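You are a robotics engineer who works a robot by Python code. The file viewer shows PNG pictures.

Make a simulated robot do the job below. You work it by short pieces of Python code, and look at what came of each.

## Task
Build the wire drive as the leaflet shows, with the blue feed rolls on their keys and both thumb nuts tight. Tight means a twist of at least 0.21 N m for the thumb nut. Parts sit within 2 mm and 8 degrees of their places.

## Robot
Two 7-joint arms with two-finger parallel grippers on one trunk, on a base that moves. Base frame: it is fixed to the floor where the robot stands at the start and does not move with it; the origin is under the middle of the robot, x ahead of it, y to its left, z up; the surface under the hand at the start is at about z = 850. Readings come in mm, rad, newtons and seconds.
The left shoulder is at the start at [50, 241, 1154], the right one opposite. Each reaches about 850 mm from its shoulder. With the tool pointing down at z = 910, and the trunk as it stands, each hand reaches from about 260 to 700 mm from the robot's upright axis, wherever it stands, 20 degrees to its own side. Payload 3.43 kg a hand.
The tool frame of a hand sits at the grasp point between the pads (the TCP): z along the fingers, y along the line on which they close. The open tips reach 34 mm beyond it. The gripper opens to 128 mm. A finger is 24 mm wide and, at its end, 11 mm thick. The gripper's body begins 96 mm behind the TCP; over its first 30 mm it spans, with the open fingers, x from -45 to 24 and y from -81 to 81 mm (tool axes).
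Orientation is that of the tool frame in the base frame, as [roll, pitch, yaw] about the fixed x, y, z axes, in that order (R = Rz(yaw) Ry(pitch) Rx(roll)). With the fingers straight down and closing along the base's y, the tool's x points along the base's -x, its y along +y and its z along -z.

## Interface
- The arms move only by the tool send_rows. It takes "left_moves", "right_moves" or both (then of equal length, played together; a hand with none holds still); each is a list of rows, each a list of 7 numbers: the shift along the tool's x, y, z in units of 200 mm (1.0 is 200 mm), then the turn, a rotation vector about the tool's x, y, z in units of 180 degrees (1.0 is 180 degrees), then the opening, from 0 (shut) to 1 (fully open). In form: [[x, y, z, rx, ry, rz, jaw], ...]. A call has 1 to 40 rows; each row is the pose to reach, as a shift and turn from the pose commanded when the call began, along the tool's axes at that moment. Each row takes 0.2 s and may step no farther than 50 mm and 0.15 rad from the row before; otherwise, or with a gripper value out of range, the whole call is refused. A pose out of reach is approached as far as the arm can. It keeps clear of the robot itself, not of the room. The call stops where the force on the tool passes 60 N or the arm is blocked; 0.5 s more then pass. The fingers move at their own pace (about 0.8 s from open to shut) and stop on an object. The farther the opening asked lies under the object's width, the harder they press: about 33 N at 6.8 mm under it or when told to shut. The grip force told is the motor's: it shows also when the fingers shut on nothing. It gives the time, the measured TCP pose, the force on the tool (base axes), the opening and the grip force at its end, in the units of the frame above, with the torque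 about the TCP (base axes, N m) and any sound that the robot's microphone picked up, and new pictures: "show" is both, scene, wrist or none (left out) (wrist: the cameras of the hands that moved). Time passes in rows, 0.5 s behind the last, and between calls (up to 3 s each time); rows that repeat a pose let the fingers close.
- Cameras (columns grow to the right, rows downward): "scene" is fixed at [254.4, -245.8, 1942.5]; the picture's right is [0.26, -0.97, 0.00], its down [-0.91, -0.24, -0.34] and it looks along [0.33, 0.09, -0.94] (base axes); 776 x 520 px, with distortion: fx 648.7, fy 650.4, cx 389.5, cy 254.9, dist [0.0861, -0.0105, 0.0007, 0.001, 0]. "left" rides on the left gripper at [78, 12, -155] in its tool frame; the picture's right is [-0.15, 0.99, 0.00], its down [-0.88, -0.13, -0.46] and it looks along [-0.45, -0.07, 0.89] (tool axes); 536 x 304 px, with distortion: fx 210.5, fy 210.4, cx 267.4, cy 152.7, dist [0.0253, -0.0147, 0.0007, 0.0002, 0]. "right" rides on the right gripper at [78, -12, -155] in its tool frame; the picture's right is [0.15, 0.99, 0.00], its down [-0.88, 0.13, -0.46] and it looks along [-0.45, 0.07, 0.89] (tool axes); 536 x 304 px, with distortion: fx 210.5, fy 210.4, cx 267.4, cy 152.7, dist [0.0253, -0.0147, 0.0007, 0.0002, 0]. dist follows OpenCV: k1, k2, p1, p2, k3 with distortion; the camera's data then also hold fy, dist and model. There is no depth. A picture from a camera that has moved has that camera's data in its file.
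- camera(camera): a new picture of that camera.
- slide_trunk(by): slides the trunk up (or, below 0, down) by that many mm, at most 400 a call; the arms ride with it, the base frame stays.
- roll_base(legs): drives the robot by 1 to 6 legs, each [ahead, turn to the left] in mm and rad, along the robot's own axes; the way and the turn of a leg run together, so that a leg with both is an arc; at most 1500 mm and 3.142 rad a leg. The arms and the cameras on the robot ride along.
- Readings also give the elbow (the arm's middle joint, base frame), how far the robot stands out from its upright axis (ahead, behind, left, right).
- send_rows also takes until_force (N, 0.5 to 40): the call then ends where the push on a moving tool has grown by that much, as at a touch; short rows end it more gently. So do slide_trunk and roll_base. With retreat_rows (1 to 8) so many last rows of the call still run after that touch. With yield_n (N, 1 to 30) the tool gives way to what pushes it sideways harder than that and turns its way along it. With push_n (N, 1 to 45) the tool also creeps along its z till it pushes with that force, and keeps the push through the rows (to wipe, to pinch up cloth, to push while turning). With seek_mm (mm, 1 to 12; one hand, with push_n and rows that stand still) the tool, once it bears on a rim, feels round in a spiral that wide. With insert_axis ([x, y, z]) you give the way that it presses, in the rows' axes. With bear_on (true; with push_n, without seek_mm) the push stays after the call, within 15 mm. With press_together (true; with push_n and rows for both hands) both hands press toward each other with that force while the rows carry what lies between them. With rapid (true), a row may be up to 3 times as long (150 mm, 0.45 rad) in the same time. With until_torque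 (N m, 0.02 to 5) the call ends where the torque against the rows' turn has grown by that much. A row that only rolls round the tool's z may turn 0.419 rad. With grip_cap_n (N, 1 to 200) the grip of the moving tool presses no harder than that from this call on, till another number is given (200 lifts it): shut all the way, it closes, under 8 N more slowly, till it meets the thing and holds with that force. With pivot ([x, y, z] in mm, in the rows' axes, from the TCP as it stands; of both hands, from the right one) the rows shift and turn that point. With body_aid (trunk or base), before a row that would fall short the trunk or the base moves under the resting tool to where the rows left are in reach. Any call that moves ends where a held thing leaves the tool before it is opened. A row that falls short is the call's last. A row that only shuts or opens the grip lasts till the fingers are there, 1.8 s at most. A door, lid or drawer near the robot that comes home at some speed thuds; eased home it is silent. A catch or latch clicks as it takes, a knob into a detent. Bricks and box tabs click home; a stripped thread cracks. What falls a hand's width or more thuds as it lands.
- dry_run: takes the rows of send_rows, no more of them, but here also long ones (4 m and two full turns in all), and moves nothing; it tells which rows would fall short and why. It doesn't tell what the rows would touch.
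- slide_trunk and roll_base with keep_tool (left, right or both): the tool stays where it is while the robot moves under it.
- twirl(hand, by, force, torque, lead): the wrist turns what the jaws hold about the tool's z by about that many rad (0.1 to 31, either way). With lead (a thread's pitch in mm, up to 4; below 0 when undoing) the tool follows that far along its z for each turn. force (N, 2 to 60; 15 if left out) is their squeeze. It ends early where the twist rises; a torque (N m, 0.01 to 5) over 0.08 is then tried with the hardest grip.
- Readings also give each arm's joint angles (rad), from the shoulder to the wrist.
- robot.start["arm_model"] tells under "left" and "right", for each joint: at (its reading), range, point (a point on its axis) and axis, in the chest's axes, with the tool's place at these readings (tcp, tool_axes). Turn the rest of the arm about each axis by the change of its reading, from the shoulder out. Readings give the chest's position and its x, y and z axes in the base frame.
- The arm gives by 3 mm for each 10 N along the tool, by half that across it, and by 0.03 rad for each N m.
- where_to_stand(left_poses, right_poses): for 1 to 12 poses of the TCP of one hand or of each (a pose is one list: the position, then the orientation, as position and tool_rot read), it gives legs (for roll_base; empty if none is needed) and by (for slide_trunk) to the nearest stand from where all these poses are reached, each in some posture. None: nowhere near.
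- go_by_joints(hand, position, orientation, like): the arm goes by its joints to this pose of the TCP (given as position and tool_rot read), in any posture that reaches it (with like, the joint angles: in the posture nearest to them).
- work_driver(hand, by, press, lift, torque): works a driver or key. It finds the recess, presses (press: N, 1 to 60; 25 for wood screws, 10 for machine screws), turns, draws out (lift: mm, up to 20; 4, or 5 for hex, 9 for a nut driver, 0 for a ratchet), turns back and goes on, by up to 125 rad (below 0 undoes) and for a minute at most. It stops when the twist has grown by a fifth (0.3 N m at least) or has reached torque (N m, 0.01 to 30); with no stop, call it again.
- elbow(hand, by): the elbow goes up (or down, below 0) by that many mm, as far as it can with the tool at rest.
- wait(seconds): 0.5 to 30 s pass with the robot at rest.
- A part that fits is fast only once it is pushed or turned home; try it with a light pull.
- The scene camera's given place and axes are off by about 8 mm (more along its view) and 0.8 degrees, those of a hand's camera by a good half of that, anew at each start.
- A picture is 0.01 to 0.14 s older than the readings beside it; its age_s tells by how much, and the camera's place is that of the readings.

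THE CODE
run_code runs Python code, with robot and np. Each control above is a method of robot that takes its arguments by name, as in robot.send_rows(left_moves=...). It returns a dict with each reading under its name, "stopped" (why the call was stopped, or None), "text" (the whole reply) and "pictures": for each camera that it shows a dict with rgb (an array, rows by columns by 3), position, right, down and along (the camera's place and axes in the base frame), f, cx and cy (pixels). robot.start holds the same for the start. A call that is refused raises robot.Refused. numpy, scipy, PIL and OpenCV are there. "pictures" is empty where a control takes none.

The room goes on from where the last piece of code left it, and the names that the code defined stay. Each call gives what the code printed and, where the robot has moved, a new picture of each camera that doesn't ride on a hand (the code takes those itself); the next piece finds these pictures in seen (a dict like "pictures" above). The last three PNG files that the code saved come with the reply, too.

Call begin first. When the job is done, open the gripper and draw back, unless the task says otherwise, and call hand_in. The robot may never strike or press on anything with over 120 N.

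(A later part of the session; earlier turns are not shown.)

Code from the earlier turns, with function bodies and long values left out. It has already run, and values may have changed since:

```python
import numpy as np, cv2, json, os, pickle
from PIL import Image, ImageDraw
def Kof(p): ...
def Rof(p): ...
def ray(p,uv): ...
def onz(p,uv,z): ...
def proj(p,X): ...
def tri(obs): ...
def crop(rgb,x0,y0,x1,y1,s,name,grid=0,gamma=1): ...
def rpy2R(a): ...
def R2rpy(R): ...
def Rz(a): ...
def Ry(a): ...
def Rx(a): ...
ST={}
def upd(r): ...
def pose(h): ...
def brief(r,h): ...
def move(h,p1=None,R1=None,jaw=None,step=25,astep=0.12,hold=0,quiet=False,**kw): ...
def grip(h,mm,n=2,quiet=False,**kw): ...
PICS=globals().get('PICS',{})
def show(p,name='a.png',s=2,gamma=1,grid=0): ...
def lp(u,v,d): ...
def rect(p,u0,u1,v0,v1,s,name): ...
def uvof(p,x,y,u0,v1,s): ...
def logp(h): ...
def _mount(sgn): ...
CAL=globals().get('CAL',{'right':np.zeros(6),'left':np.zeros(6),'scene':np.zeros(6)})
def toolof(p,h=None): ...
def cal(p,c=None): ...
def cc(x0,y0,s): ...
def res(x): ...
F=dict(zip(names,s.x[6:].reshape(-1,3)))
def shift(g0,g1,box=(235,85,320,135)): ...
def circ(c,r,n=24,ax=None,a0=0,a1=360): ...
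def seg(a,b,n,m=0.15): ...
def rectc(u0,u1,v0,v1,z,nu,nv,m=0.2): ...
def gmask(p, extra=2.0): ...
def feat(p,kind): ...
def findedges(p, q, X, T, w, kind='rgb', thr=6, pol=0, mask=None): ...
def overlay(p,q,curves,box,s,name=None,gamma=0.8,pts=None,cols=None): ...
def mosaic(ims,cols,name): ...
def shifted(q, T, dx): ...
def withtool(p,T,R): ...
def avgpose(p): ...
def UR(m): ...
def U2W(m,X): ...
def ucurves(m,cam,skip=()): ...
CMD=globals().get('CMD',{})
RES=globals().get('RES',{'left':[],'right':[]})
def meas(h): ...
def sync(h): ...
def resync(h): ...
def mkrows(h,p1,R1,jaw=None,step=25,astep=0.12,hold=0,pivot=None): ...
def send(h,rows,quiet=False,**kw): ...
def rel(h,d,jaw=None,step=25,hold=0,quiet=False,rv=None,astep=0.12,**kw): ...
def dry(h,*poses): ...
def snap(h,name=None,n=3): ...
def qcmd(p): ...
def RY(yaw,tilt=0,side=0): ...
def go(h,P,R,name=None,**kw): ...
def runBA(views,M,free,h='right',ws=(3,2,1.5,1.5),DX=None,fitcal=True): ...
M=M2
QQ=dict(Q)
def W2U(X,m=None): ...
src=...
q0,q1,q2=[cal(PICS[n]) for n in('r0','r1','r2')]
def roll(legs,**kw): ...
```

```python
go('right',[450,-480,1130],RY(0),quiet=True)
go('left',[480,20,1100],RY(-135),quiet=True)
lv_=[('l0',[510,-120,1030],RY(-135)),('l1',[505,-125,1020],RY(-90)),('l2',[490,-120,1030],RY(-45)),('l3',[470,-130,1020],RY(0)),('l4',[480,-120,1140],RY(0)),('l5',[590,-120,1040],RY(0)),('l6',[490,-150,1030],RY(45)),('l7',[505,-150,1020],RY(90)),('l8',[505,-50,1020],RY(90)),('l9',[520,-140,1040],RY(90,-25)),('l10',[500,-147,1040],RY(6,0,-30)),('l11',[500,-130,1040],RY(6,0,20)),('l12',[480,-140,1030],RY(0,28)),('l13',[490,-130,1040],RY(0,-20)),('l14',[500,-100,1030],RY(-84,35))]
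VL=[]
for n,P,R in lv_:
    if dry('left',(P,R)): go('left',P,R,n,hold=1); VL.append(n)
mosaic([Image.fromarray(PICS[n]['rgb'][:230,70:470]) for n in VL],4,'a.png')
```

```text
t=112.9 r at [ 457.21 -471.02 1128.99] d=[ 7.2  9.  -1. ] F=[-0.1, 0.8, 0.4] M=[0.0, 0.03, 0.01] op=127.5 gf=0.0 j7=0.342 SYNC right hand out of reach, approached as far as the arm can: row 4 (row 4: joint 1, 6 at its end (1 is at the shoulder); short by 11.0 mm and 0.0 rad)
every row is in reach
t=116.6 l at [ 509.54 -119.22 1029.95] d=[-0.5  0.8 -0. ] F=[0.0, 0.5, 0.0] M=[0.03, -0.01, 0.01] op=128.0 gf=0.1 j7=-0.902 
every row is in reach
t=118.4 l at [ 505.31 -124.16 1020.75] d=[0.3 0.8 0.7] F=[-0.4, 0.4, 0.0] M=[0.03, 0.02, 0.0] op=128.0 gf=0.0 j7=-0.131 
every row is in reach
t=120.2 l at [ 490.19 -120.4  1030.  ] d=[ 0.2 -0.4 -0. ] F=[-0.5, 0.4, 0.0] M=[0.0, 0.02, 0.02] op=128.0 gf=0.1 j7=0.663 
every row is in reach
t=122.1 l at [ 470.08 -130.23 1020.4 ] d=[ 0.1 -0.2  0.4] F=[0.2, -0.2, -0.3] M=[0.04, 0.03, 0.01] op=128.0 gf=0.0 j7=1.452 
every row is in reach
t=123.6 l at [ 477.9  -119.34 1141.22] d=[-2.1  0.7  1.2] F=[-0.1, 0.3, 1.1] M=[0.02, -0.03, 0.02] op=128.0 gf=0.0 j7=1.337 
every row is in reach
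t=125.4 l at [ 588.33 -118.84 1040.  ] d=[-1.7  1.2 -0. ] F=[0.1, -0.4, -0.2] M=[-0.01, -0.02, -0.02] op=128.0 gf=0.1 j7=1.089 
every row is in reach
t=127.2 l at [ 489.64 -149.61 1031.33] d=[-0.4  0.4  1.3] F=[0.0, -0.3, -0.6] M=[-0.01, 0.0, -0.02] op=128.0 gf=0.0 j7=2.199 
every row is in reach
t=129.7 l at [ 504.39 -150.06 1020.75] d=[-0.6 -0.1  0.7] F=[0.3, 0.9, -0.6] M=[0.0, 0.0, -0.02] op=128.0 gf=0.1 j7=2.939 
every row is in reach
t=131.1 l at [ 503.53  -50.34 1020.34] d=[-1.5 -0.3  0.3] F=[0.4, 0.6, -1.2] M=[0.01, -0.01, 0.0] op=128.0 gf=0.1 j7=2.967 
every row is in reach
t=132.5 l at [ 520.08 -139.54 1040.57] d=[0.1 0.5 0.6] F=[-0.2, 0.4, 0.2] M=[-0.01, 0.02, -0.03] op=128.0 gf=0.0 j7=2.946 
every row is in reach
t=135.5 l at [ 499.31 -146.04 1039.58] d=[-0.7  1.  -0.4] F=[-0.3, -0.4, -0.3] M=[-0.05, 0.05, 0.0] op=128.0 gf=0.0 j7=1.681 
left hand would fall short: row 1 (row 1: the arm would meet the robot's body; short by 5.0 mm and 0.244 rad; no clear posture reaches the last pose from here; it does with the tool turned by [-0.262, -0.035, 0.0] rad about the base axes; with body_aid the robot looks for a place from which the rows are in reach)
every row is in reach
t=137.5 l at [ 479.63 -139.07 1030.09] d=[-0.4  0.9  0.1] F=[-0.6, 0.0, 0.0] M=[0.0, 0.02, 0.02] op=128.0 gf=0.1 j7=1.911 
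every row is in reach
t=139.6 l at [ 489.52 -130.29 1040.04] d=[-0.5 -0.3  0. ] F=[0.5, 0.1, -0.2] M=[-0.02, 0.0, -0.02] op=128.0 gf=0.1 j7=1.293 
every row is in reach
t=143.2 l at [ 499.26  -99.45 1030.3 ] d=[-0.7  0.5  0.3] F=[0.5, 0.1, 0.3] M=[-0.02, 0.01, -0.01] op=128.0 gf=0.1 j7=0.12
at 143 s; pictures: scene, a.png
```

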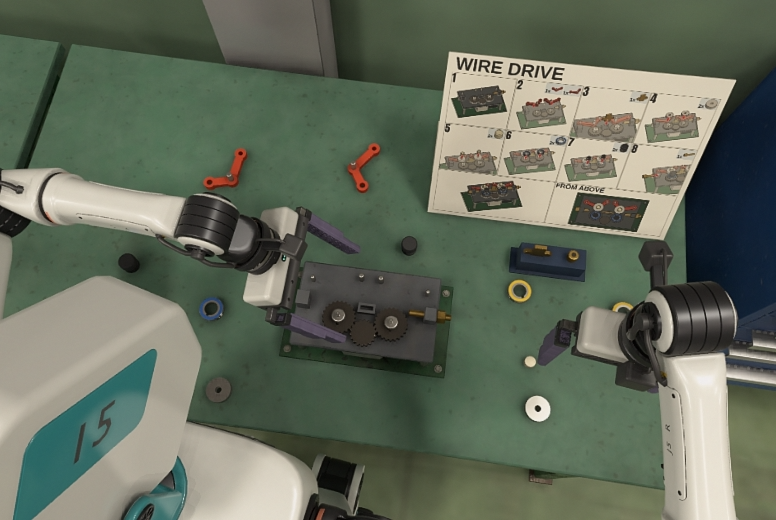

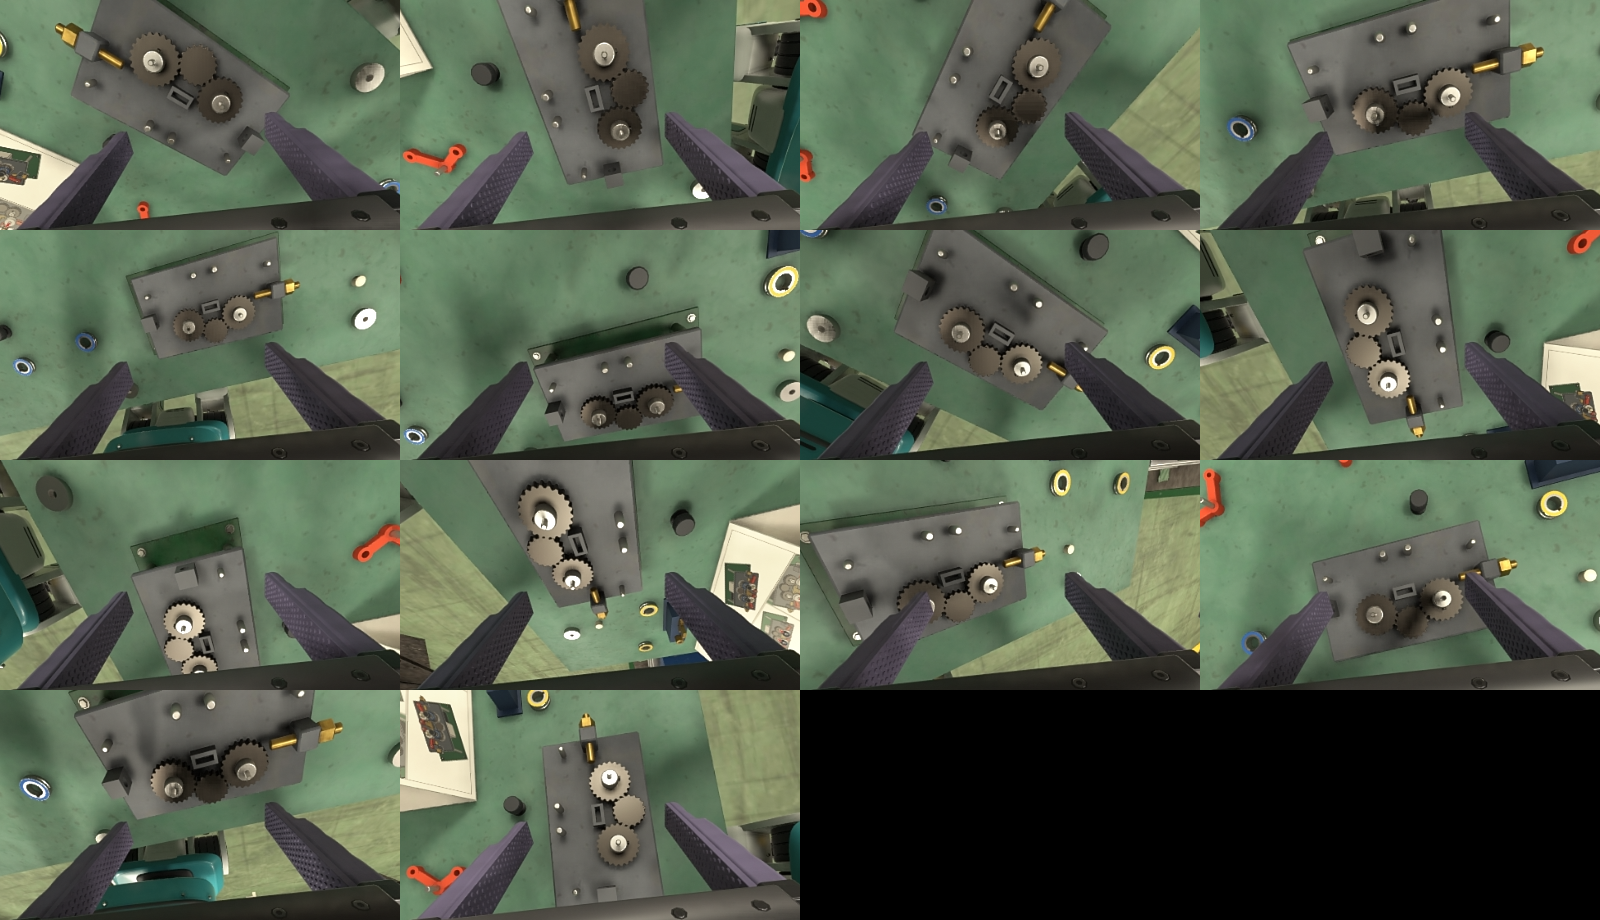

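```python
ML,cl,DXL,QL=runBA(VL,M,[],h='left',ws=(7,5,3,2,1.5,1.5))
CAL['left']=cl.copy()
ML,cl2,DXL,QL2=runBA(VL,M,['x','y','yaw'],h='left',ws=(1.5,1.5),DX=DXL)
print({k:round(float(ML[k]),2) for k in('x','y','yaw')},np.mean([DXL[v] for v in VL],0),np.std([DXL[v] for v in VL],0))
ims=[]
for v in ['l3','l1','l10','l14']:
    p=PICS[v];q=QL2[v]; u=proj(q,F['slot'])
    ims.append(overlay(p,q,[c_[1] for c_ in ucurves(ML,q['position'])],(u[0]-130,max(0,u[1]-100),u[0]+130,max(0,u[1]-100)+180),3))
mosaic(ims,2,'a.png')
```

```text
7 [-0.49  2.16  0.98 -0.03  0.62 -0.5 ] [0.25 0.26 0.18 0.04 0.04 0.02] 0.6511194771976979
5 [-0.45  2.31  1.05  0.    0.6  -0.49] [0.25 0.25 0.18 0.04 0.04 0.02] 0.5653141646256937
3 [-0.45  2.31  1.05  0.    0.6  -0.48] [0.25 0.25 0.18 0.04 0.04 0.02] 0.5448831822069578
2 [-0.44  2.31  1.04  0.    0.6  -0.48] [0.25 0.25 0.18 0.04 0.04 0.02] 0.53694665501412
1.5 [-0.44  2.31  1.04  0.    0.6  -0.48] [0.25 0.25 0.18 0.04 0.04 0.02] 0.5354572390068937
1.5 [-0.43  2.31  1.04  0.    0.59 -0.48] [0.25 0.25 0.18 0.04 0.04 0.02] 0.535461253877736
1.5 [-0.39  2.4   1.09 -0.    0.59 -0.45] [0.28 0.26 0.18 0.04 0.06 0.1 ] 0.5342962110311816
1.5 [-0.38  2.4   1.09 -0.    0.59 -0.45] [0.28 0.26 0.18 0.04 0.06 0.1 ] 0.5343590606166854
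{'x': 504.7, 'y': -146.64, 'yaw': 6.22} [ 0.04  0.02  0.06 -0.   -0.01  0.  ] [0.33 0.41 0.38 0.02 0.02 0.02]
at 143 s; pictures: a.png
```

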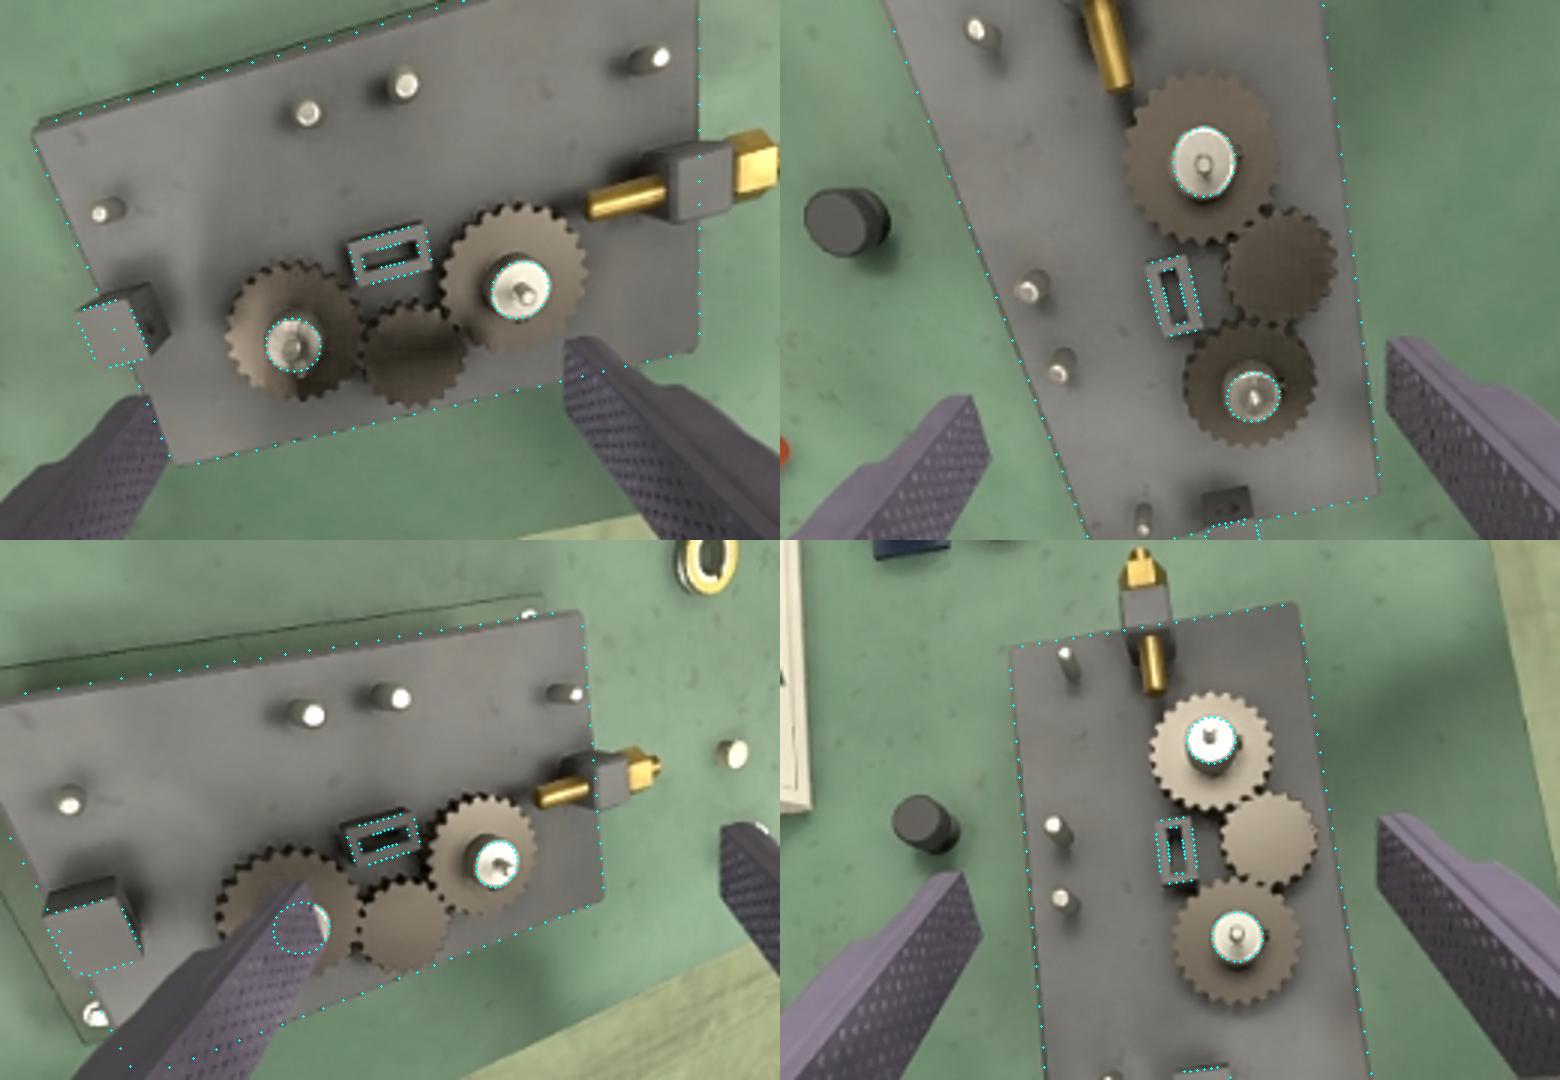

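```python
CAL['left']=cl2.copy(); M['x']=504.85; QQ.update(QL2)
go('left',[600,100,1060],RY(0),quiet=True)
for n,P,R in [('a0',[690,175,935],RY(0)),('a1',[715,240,935],RY(90)),('a2',[700,150,935],RY(-90)),('a3',[660,180,935],RY(0,45))]:
    if dry('left',(P,R)): go('left',P,R,n,hold=1)
ims=[]
for n in ['a0','a1','a2','a3']:
    q=cal(PICS[n]); u=proj(q,[712,180,858]).round().astype(int); print(n,u-[55,45])
    ims.append(crop(PICS[n]['rgb'],u[0]-55,max(0,u[1]-45),u[0]+55,u[1]+45,7,None,gamma=0.8))
mosaic(ims,2,'a.png')
```

```text
every row is in reach
t=148.5 l at [688.79 176.25 934.2 ] d=[-1.2  1.3 -0.8] F=[0.1, 0.6, -0.3] M=[0.0, -0.03, 0.0] op=128.0 gf=0.0 j7=0.733 
every row is in reach
t=151.7 l at [714.31 240.03 935.21] d=[-0.7  0.   0.2] F=[0.2, 0.2, -1.0] M=[-0.04, 0.0, -0.02] op=128.0 gf=0.0 j7=2.115 
every row is in reach
t=157.4 l at [699.02 151.25 935.8 ] d=[-1.   1.2  0.8] F=[0.0, -0.2, 0.2] M=[0.04, -0.01, 0.03] op=128.0 gf=0.1 j7=-0.829 
every row is in reach
t=160.8 l at [659.38 179.92 935.97] d=[-0.6 -0.1  1. ] F=[-0.4, 0.8, -0.7] M=[0.0, 0.01, 0.03] op=128.0 gf=0.1 j7=1.412 
a0 [205  55]
a1 [215 120]
a2 [204  98]
a3 [212  85]
at 161 s; pictures: scene, a.png
```

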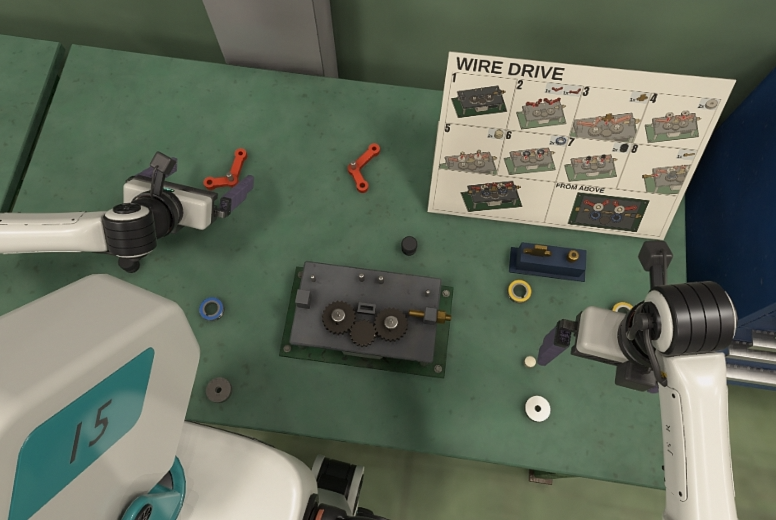

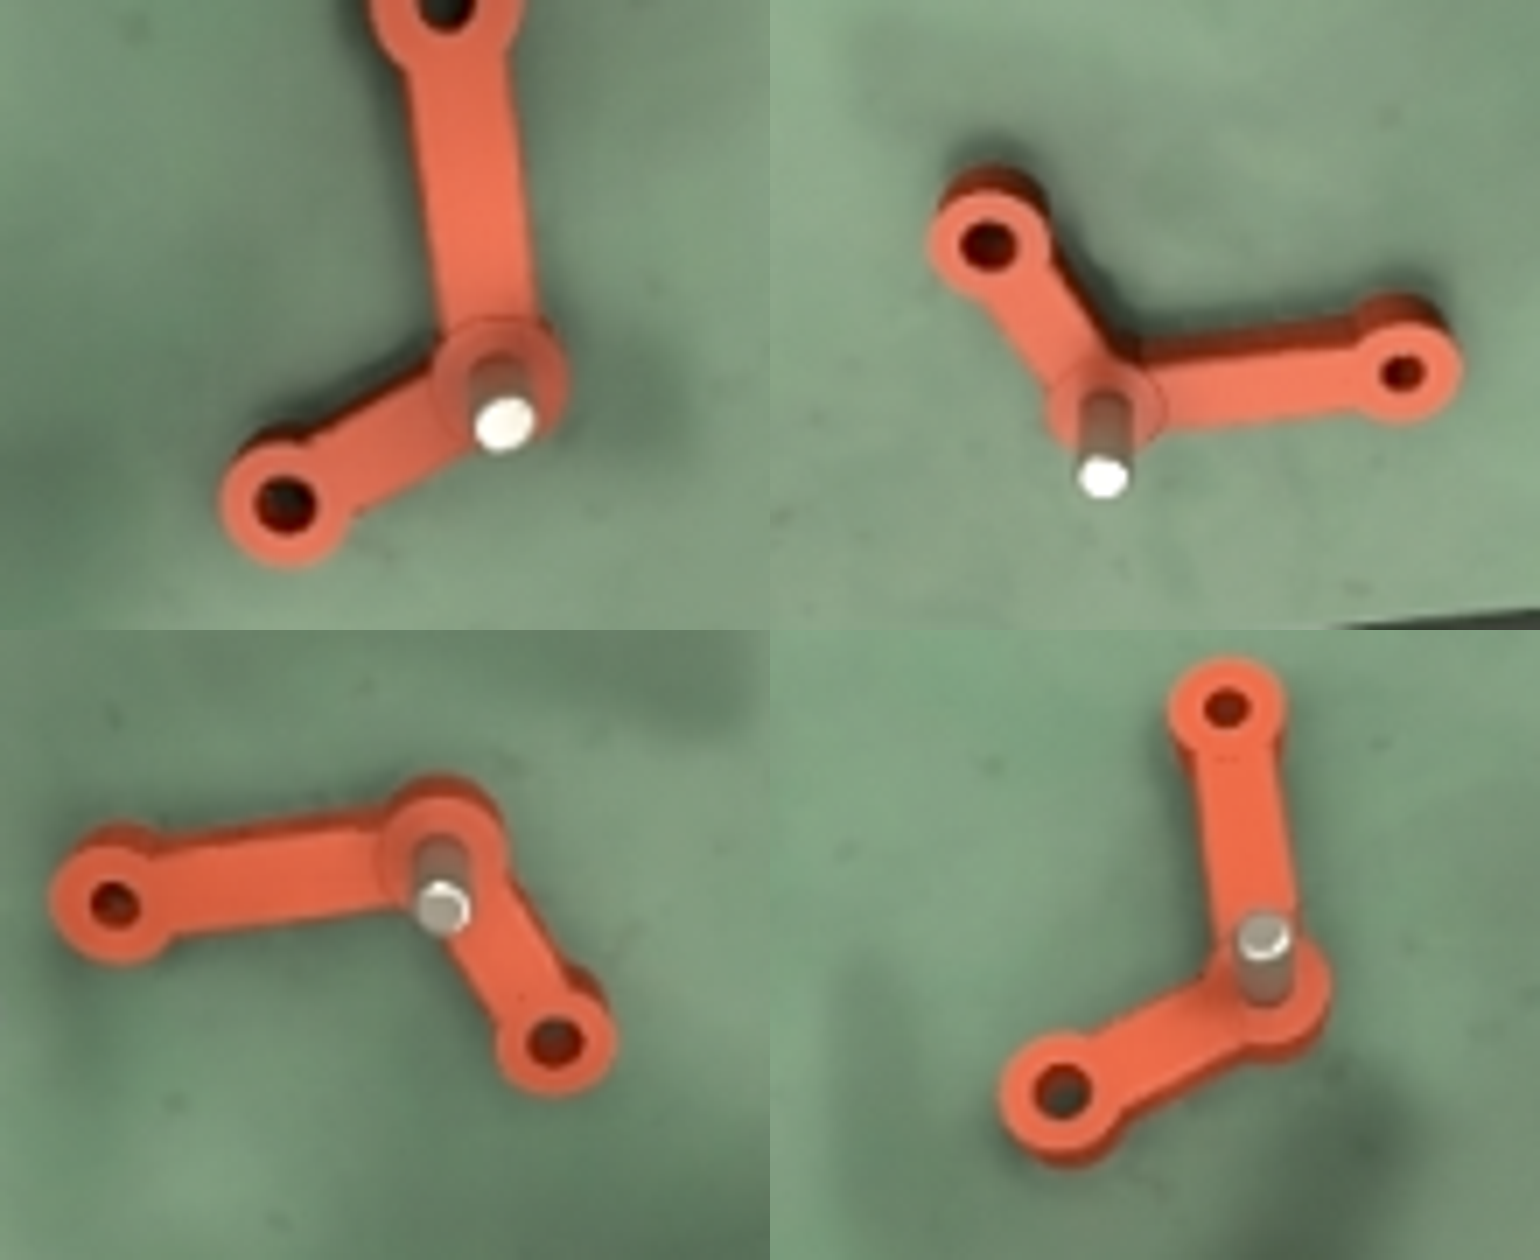

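```python
lib6=r'''
def basecam(p,mode='avg'):
    T,R=avgpose(p) if mode=='avg' else p['cmd']
    return cal(withtool(p,T,R)),T,R
def fitmodel(curves,m,free,ps,qs,ws=(3,2,1.5),noise=None,prior=None,thr=8,verbose=True,masks=None):
    # curves(m,campos)->list of (X,T,kind,pol); qs cameras; noise: sd (mm) of a per-view shift
    m=dict(m); m0=dict(m); nv=len(ps); D=np.zeros((nv,3)); nf=len(free); prior=prior or {}
    def cam(i,d): q=dict(qs[i]); q['position']=qs[i]['position']+d; return q
    for w in ws:
        E=[]
        for i,p in enumerate(ps):
            q=cam(i,D[i]); L=[findedges(p,q,X,T,w,kind,thr,pol,None if masks is None else masks[i]) for X,T,kind,pol in curves(m,qs[i]['position'])]
            E.append([np.concatenate([l[k] for l in L]) for k in range(3)])
        def f(x):
            mm=dict(m,**dict(zip(free,x[:nf]))); r=[]
            for i in range(nv):
                X=np.concatenate([k[0] for k in curves(mm,qs[i]['position'])]); n,t,ok=E[i]
                d=x[nf+3*i:nf+3*i+3] if noise else np.zeros(3)
                if ok.any(): r.append(((np.atleast_2d(proj(cam(i,d),X[ok]))-t[ok])*n[ok]).sum(1)/0.25)
            return np.concatenate(r)
        def pr(x): return np.r_[[(x[j]-m0[k])/prior.get(k,50) for j,k in enumerate(free)],x[nf:]/(noise or 1)]
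        x=np.r_[[m[k] for k in free],D.ravel() if noise else []]
        for it in range(8):
            r=f(x); J=np.array([(f(x+e*1e-3)-r)/1e-3 for e in np.eye(len(x))]).T
            p0=pr(x); Jp=np.array([(pr(x+e)-p0) for e in np.eye(len(x))]).T
            wt=0.5/(1+(r/(w*(2 if it<2 else 0.8)))**2)
            Hs=J.T@(J*wt[:,None])+Jp.T@Jp; x=x-np.linalg.solve(Hs,J.T@(wt*r)+Jp.T@p0)
        m.update(zip(free,map(float,x[:nf])))
        if noise: D=x[nf:].reshape(-1,3)
    r=f(x); sd=np.sqrt(np.diag(np.linalg.inv(Hs)))
    if verbose: print(' '.join(f'{k}={m[k]:.2f}±{sd[j]:.2f}' for j,k in enumerate(free)),'| n',len(r),'med',round(np.median(np.abs(r))*0.25,2))
    return m,[cam(i,D[i]) for i in range(nv)]
def place(m,L):
    R=Rz(m.get('yaw',0))@Ry(m.get('ry',0))@Rx(m.get('rx',0)); t=np.array([m['x'],m['y'],m['z']])
    return [(X@R.T+t,T@R.T,kind,pol) for (X,T),kind,pol in L]
def showfit(curves,m,ps,qs,name,half=(55,45),s=7,cols=2,ctr=None,extra=None):
    ims=[]
    for p,q in zip(ps,qs):
        C=[c[0] for c in curves(m,q['position'])]; u=proj(q,np.concatenate(C).mean(0) if ctr is None else ctr)
        ex=extra or []
        ims.append(overlay(p,q,C+ex,(u[0]-half[0],u[1]-half[1],u[0]+half[0],u[1]+half[1]),s,cols=[(0,255,255)]*len(C)+[(255,255,0)]*len(ex)))
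    mosaic(ims,min(cols,len(ims)),name)
def armcurves(m,cam):
    # origin: axle on the top face; x along the long leg
    a=m['ang']; e=np.array([np.cos(np.radians(a)),np.sin(np.radians(a)),0]); n=np.array([-e[1],e[0],0]); L=[]
    H1=np.array([m['L1'],0,0]); H2=e*m['L2']; w=m['w']/2
    L.append((circ(H1,m['r1'],20),'r',1)); L.append((circ(H2,m['r2'],20),'r',1))
    L.append((circ(H1,m['rb'],20,a0=-125,a1=125),'r',-1)); L.append((circ(H2,m['rb'],20,a0=a-125,a1=a+125),'r',-1))
    L.append((seg((10,-w,0),(m['L1']-8,-w,0),12,0.05),'r',-1)); L.append((seg((m['L1']-8,w,0),(10,w,0),12,0.05),'r',-1))
    L.append((seg(e*10-n*w,H2-e*8-n*w,8,0.05),'r',-1)); L.append((seg(H2-e*8+n*w,e*10+n*w,8,0.05),'r',-1))
    return place(m,L)
'''
open('lib6.py','w').write(lib6); exec(lib6)
ns=['a0','a1','a2','a3']; ps=[PICS[n] for n in ns]; qs=[basecam(p)[0] for p in ps]
fa=[cc(205,55,7),cc(215-110,120,7),cc(204,98-90,7),cc(212-110,85-90,7)]
H1,e1=tri([(qs[1],fa[1](1403,372)),(qs[2],fa[2](115,904)),(qs[3],fa[3](1227,707))])
H2,e2=tri([(qs[0],fa[0](286,504)),(qs[1],fa[1](988,245)),(qs[2],fa[2](555,1041)),(qs[3],fa[3](1062,1090))])
AX,e3=tri([(qs[0],fa[0](504,423)),(qs[1],fa[1](1103,477)),(qs[2],fa[2](441,908)),(qs[3],fa[3](1264,936))])
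print(H1,e1,H2,e2,AX,e3)
hd=lambda v:np.degrees(np.arctan2(v[1],v[0]))
mA=dict(x=AX[0],y=AX[1],z=(H1[2]+H2[2])/2,yaw=hd(H1-AX),ang=hd(H2-AX)-hd(H1-AX),L1=np.linalg.norm((H1-AX)[:2]),L2=np.linalg.norm((H2-AX)[:2]),r1=3.7,r2=4.5,rb=10,w=14)
print(mA)
mA,q2=fitmodel(armcurves,mA,list(mA),ps,qs,noise=0.6,ws=(3,2,1.5,1.5))
showfit(armcurves,mA,ps,q2,'a.png',s=6)
print(tri([(q2[0],fa[0](504,423)),(q2[1],fa[1](1103,477)),(q2[2],fa[2](441,908)),(q2[3],fa[3](1264,936))]))
print('hole spacing',np.sqrt(mA['L1']**2+mA['L2']**2-2*mA['L1']*mA['L2']*np.cos(np.radians(mA['ang']))),np.hypot(94.8-16.2,50.5-38.4))
```

```text
[755.37 163.66 862.68] [0.65 0.12 0.75] [685.21 200.01 862.37] [0.47 0.78 0.23 0.73] [700.08 163.23 882.87] [0.52 0.43 0.07 0.6 ]
{'x': np.float64(700.0772881282675), 'y': np.float64(163.23168972356768), 'z': np.float64(862.5221966085563), 'yaw': np.float64(0.4465293145148059), 'ang': np.float64(111.57299847750062), 'L1': np.float64(55.29089781942577), 'L2': np.float64(39.667441001735526), 'r1': 3.7, 'r2': 4.5, 'rb': 10, 'w': 14}
x=700.13±0.35 y=163.22±0.33 z=862.15±0.73 yaw=0.53±0.14 ang=111.99±0.29 L1=55.04±0.24 L2=39.68±0.19 r1=3.83±0.05 r2=4.61±0.05 rb=10.66±0.05 w=14.95±0.10 | n 452 med 0.1
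(array([699.93, 163.12, 882.85]), array([0.07, 0.07, 0.2 , 0.14]))
hole spacing 78.99472922129164 79.52590772823659
at 161 s; pictures: a.png
```

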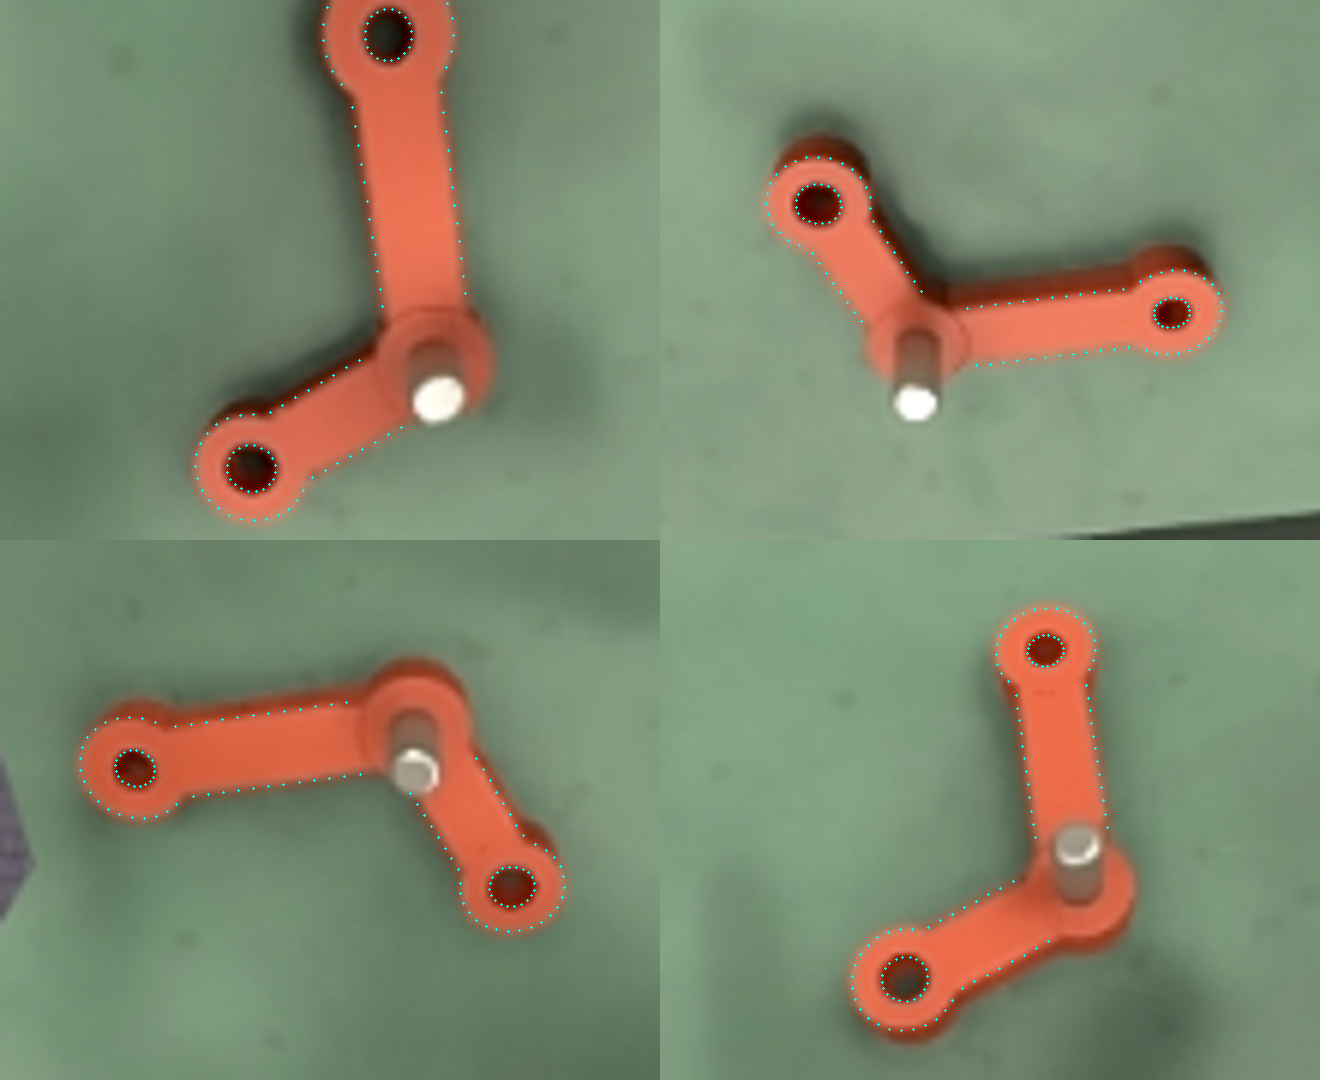

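```python
def ortho(names,c,half,s,A=None,Qd=None,red=np.median,sel=None):
    # plane through c (unit coords) spanned by A's two columns (unit coords)
    A=np.eye(3)[:,:2] if A is None else np.array(A,float); Qd=Qd or QQ
    a=np.arange(-half[0],half[0]+1e-6,1/s); b=np.arange(half[1],-half[1]-1e-6,-1/s); Ua,Vb=np.meshgrid(a,b)
    X=U2W(M,np.array(c)+Ua.reshape(-1,1)*A[:,0]+Vb.reshape(-1,1)*A[:,1]); out=[]
    for n in names:
        p=PICS[n];q=Qd[n]; uv=proj(q,X).astype(np.float32).reshape(Ua.shape+(2,))
        if '_m' not in p: p['_m']=gmask(p)
        bad=cv2.remap(p['_m'].astype(np.uint8),uv[...,0],uv[...,1],cv2.INTER_NEAREST,borderValue=1)
        if bad.mean()>0.05: continue
        out.append(cv2.remap(p['rgb'],uv[...,0],uv[...,1],cv2.INTER_CUBIC).astype(float))
    im=Image.fromarray((255*(red(out,0)/255)**0.8).clip(0,255).astype(np.uint8)); d=ImageDraw.Draw(im)
    W,H=im.size
    for k in range(-int(half[0]),int(half[0])+1):
        d.line([W/2+k*s,H/2-(5 if k%5==0 else 1),W/2+k*s,H/2+(5 if k%5==0 else 1)],fill=(0,255,255))
    for k in range(-int(half[1]),int(half[1])+1):
        d.line([W/2-(5 if k%5==0 else 1),H/2+k*s,W/2+(5 if k%5==0 else 1),H/2+k*s],fill=(0,255,255))
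    d.text((2,2),f'{c} n={len(out)}',fill=(255,255,0))
    return im
AV=list(QQ)
ims=[]
for z in (942.3,921):
    for c_ in [(-94.8,38.4),(-16.1,50.5),(16.1,50.5),(94.8,38.4)]:
        ims.append(ortho(AV,(c_[0],c_[1],z-(1 if abs(c_[0])>50 and z>930 else 0)),(10,10),19,red=np.mean))
for z in (960,945):
    for c_ in [(-42.1,-20.75),(42.1,-20.75)]: ims.append(ortho(AV,(c_[0],c_[1],z),(15,15),12.6,red=np.mean))
mosaic(ims,4,'a.png')
```

```text
at 161 s; pictures: a.png
```

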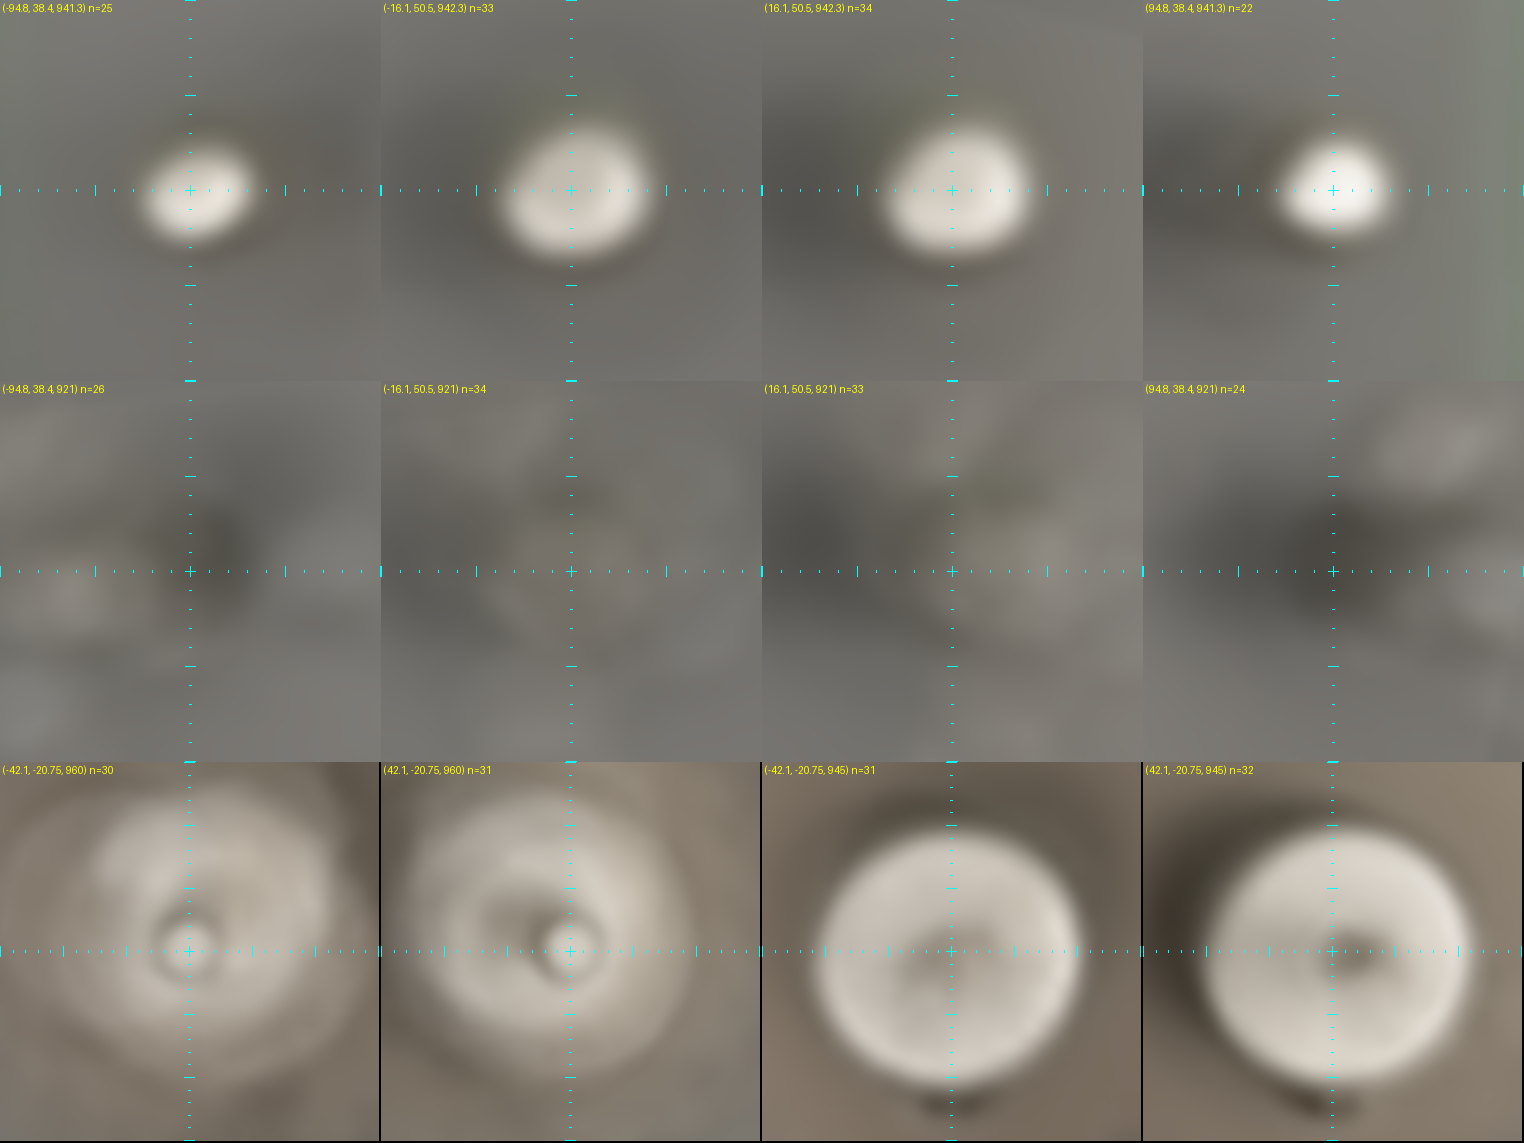

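```python
lib7=r'''
def lsync(h,n=2,d=(0,0,4)):
    RES[h]=[]
    for i in range(n):
        rel(h,d,quiet=True); rel(h,-np.array(d),quiet=True)
    s=resync(h); P,R=CMD[h]; print('lsync',s); return s
def hd(v): return np.degrees(np.arctan2(v[1],v[0]))
def qtool(p): return cal(withtool(p,np.zeros(3),np.diag([1.,-1,-1])))   # camera in a level tool frame (x=tool x, z up)
def armtarget(m,side):
    # pose (x,y,yaw) of an arm whose holes sit on the pins
    A=U2W(M,[side*94.6,38.3,0]);B=U2W(M,[side*16.0,50.4,0])
    a=np.array([m['L1'],0,0]);b=Rz(m['ang'])@[m['L2'],0,0]
    yaw=hd(A-B)-hd(a-b); t=(A+B)/2-Rz(yaw)@(a+b)/2
    return t,(yaw+180)%360-180
'''
open('lib7.py','w').write(lib7); exec(lib7)
tA,yA=armtarget(mA,1); print(tA,yA,W2U(tA))
G=np.array([mA['x'],mA['y'],0])+Rz(mA['yaw'])@[27.5,0,0]
go('left',G+[0,0,950],RY(mA['yaw']),jaw=32)
PT=tA+Rz(yA)@[27.5,0,0]
dry('left',(G+[0,0,886],RY(mA['yaw'])))
dry('left',(G+[0,0,1020],RY(mA['yaw'])),(PT+[0,0,1020],RY(yA)),(PT+[0,0,955],RY(yA)))
go('left',G+[0,0,925],RY(mA['yaw']),step=10)
lsync('left')
p=snap('left','pa',4); q=qcmd(p)
m,_=fitmodel(armcurves,dict(mA,z=861.5),['x','y','yaw'],[p],[q])
showfit(armcurves,m,[p],[q],'a.png',half=(70,60),s=7)
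```

```text
[ 529.75 -186.43    0.  ] -64.7438612201263 [42.29 20.41  0.  ]
t=162.8 l at [727.17 163.47 951.09] d=[-0.5 -0.   1.1] F=[0.5, -0.4, 0.1] M=[-0.02, 0.02, 0.0] op=31.9 gf=0.1 j7=0.613 
every row is in reach
left hand would fall short: row 2, 3 (row 2: the arm would meet the robot's body; short by 76.0 mm and 0.209 rad; no clear posture reaches the last pose from here; it does with the tool turned by [-0.244, -0.105, 0.0] rad about the base axes; with body_aid the robot looks for a place from which the rows are in reach)
t=163.9 l at [727.72 163.66 924.63] d=[ 0.1  0.2 -0.4] F=[0.1, 0.1, -0.4] M=[0.01, 0.03, 0.01] op=31.9 gf=0.1 j7=0.614 
lsync [-0.14 -0.18  0.71 -0.03 -0.   -0.01]
x=700.80±0.09 y=162.66±0.16 yaw=0.67±0.20 | n 71 med 0.1
at 166 s; pictures: scene, a.png
```

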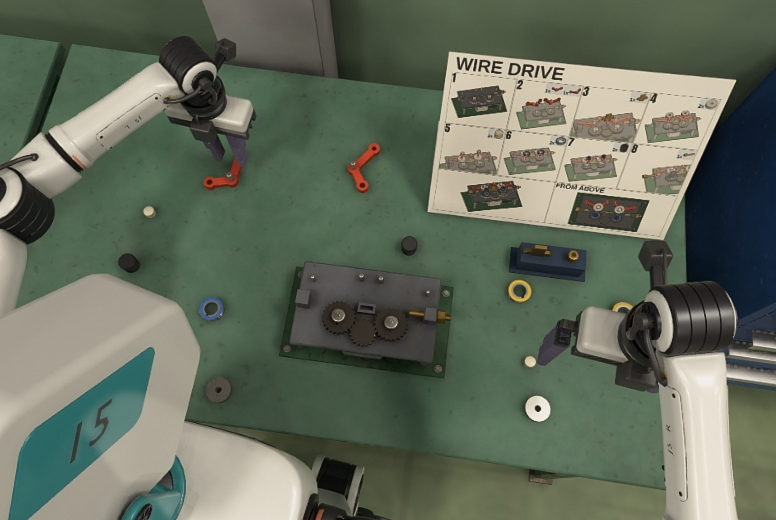

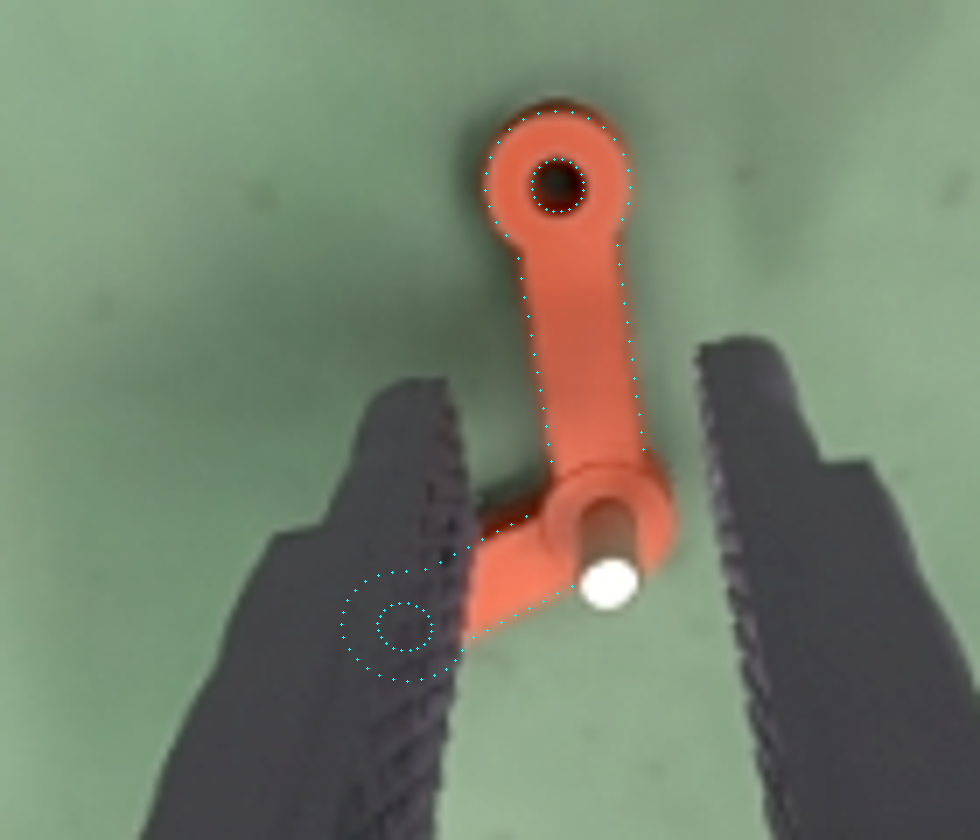

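```python
G=np.array([m['x'],m['y'],0])+Rz(m['yaw'])@[27.5,0,0]
go('left',G+[0,0,905],RY(m['yaw']),step=10)
r=go('left',G+[0,0,886.3],RY(m['yaw']),step=3,until_force=4)
grip('left',0,2)
p=snap('left','pa1',4)
rel('left',[0,0,15],step=5); rel('left',[0,0,60])
p=snap('left','pa2',4); q=qtool(p)
mh,_=fitmodel(armcurves,dict(mA,x=-27.5,y=0,yaw=0,z=861.5-886.3),['x','y','yaw'],[p],[q])
mh0,_=fitmodel(armcurves,mh,['x','y','yaw'],[PICS['pa1']],[q])
showfit(armcurves,mh,[PICS['pa1'],p],[q,q],'a.png',half=(50,60),s=7)
print(robot.where_to_stand(left_poses=[list(PT+[0,0,z])+list(R2rpy(RY(yA))) for z in(1020,955)])['text'])
```

```text
t=167.2 l at [727.89 163.89 905.13] d=[-0.4  0.9  0.1] F=[0.3, -0.2, -0.1] M=[0.0, 0.0, 0.0] op=31.9 gf=0.1 j7=0.613 
t=168.9 l at [727.61 163.3  885.97] d=[-0.7  0.3 -0.3] F=[-0.5, 0.7, -1.2] M=[-0.05, 0.01, 0.01] op=31.9 gf=0.1 j7=0.607 
t=169.9 l at [727.66 163.55 885.92] d=[-0.6  0.6 -0.4] F=[-0.6, -0.2, 0.4] M=[0.01, 0.01, 0.03] op=14.1 gf=33.0 j7=0.607 
t=171.0 l at [727.98 162.99 901.94] d=[-0.3  0.   0.6] F=[-0.1, 0.0, -0.1] M=[0.0, 0.02, 0.0] op=14.1 gf=32.7 j7=0.609 
t=172.0 l at [727.96 162.58 961.07] d=[-0.3 -0.4 -0.2] F=[0.4, -0.4, -0.5] M=[-0.02, 0.0, -0.01] op=14.1 gf=33.0 j7=0.611 
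x=-27.29±0.09 y=-0.45±0.64 yaw=0.32±0.68 | n 41 med 0.17
x=-27.52±0.08 y=-0.13±0.67 yaw=0.10±0.71 | n 42 med 0.1
legs: [[0.0, -1.571], [150.0, 0.0], [0.0, 1.571]]
by: 0.0
at 172 s; pictures: scene, a.png
```

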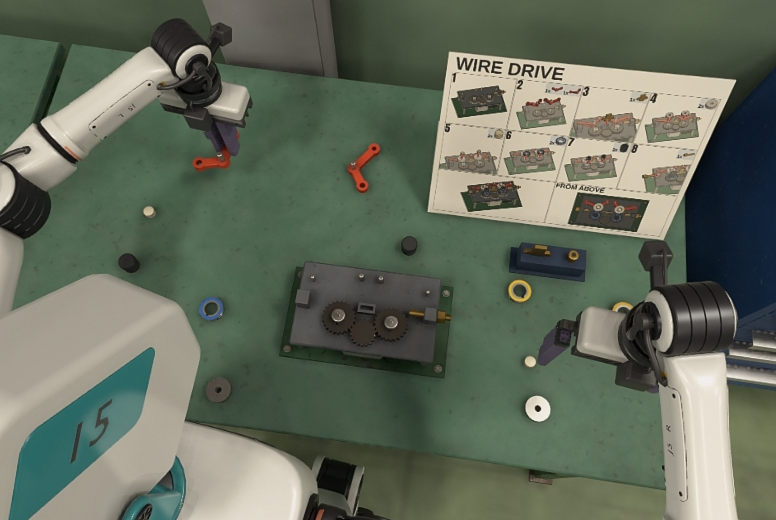

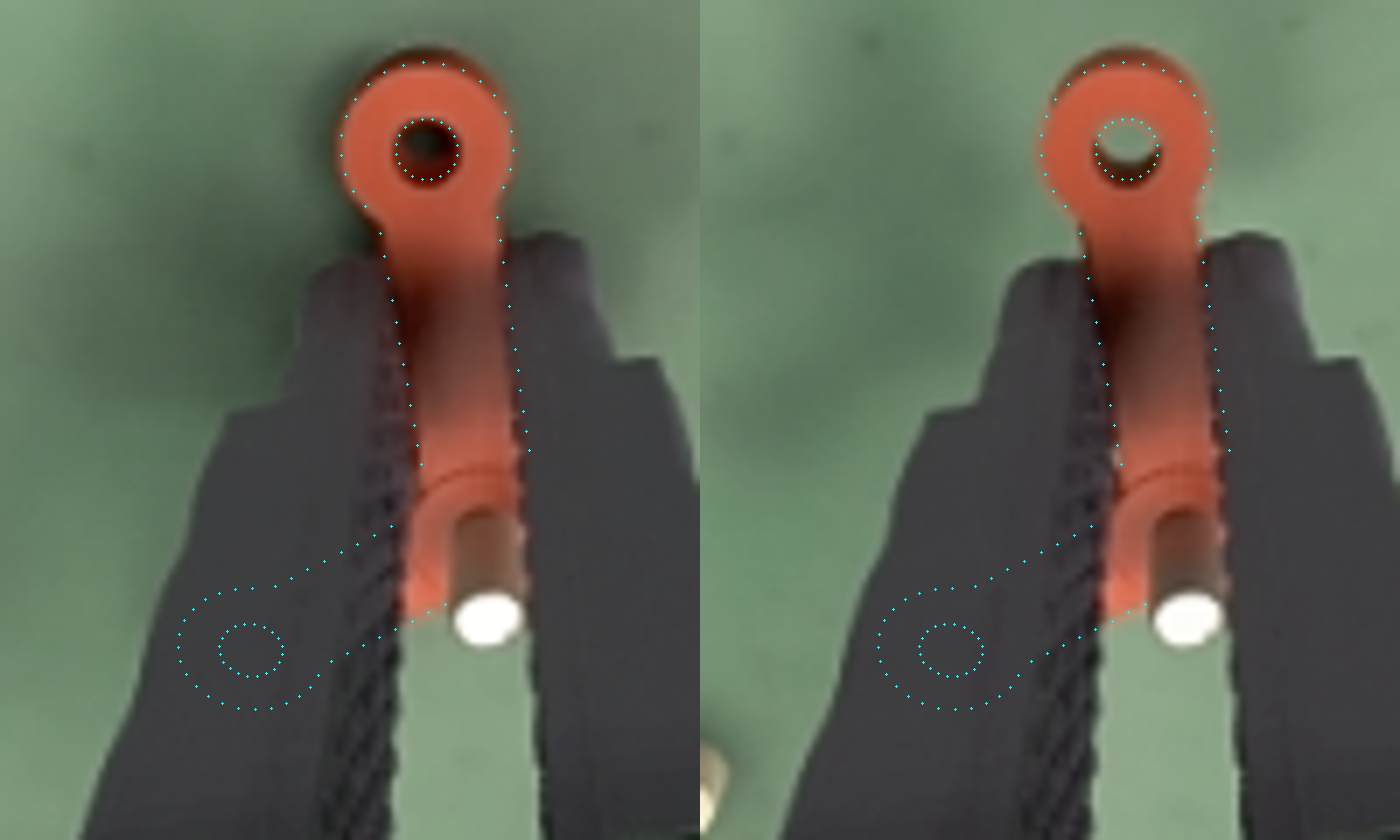

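```python
print(onz(q0,(448,217),50),onz(q0,(481,168),0),onz(q2[0] if False else cal(PICS['r2']),(79,149),50),onz(cal(PICS['r2']),(283,210),0))
mhA=dict(mA,x=-27.6,y=0,yaw=0.1,z=861.5-886.3)
go('left',[600,200,1080],RY(-20))
go('right',[480,-400,1130],RY(0))
r=roll([[-190,0],[0,-0.8],[185,0],[0,0.8]])
```

```text
[-1157.88   485.84    50.  ] [-1215.66    99.2      0.  ] [-958.68 1295.94   50.  ] [-1675.05  -573.74     0.  ]
t=174.2 l at [ 598.44  199.79 1078.78] d=[-1.6 -0.2 -1.2] F=[-0.9, 0.0, -0.7] M=[-0.02, -0.01, 0.01] op=14.1 gf=33.1 j7=0.578 
t=175.3 r at [ 479.08 -400.85 1128.37] d=[-0.9 -0.9 -1.6] F=[-0.2, -1.0, 0.4] M=[0.02, -0.01, -0.01] op=127.5 gf=0.0 j7=0.545 
[58.9, -131.0, -0.007] None [59.9, -132.8, 1159.3] chest axes: [[1.0, -0.0051, 0.0], [0.0051, 1.0, -0.0002], [0.0, 0.0002, 1.0]]
at 182 s; pictures: scene
```

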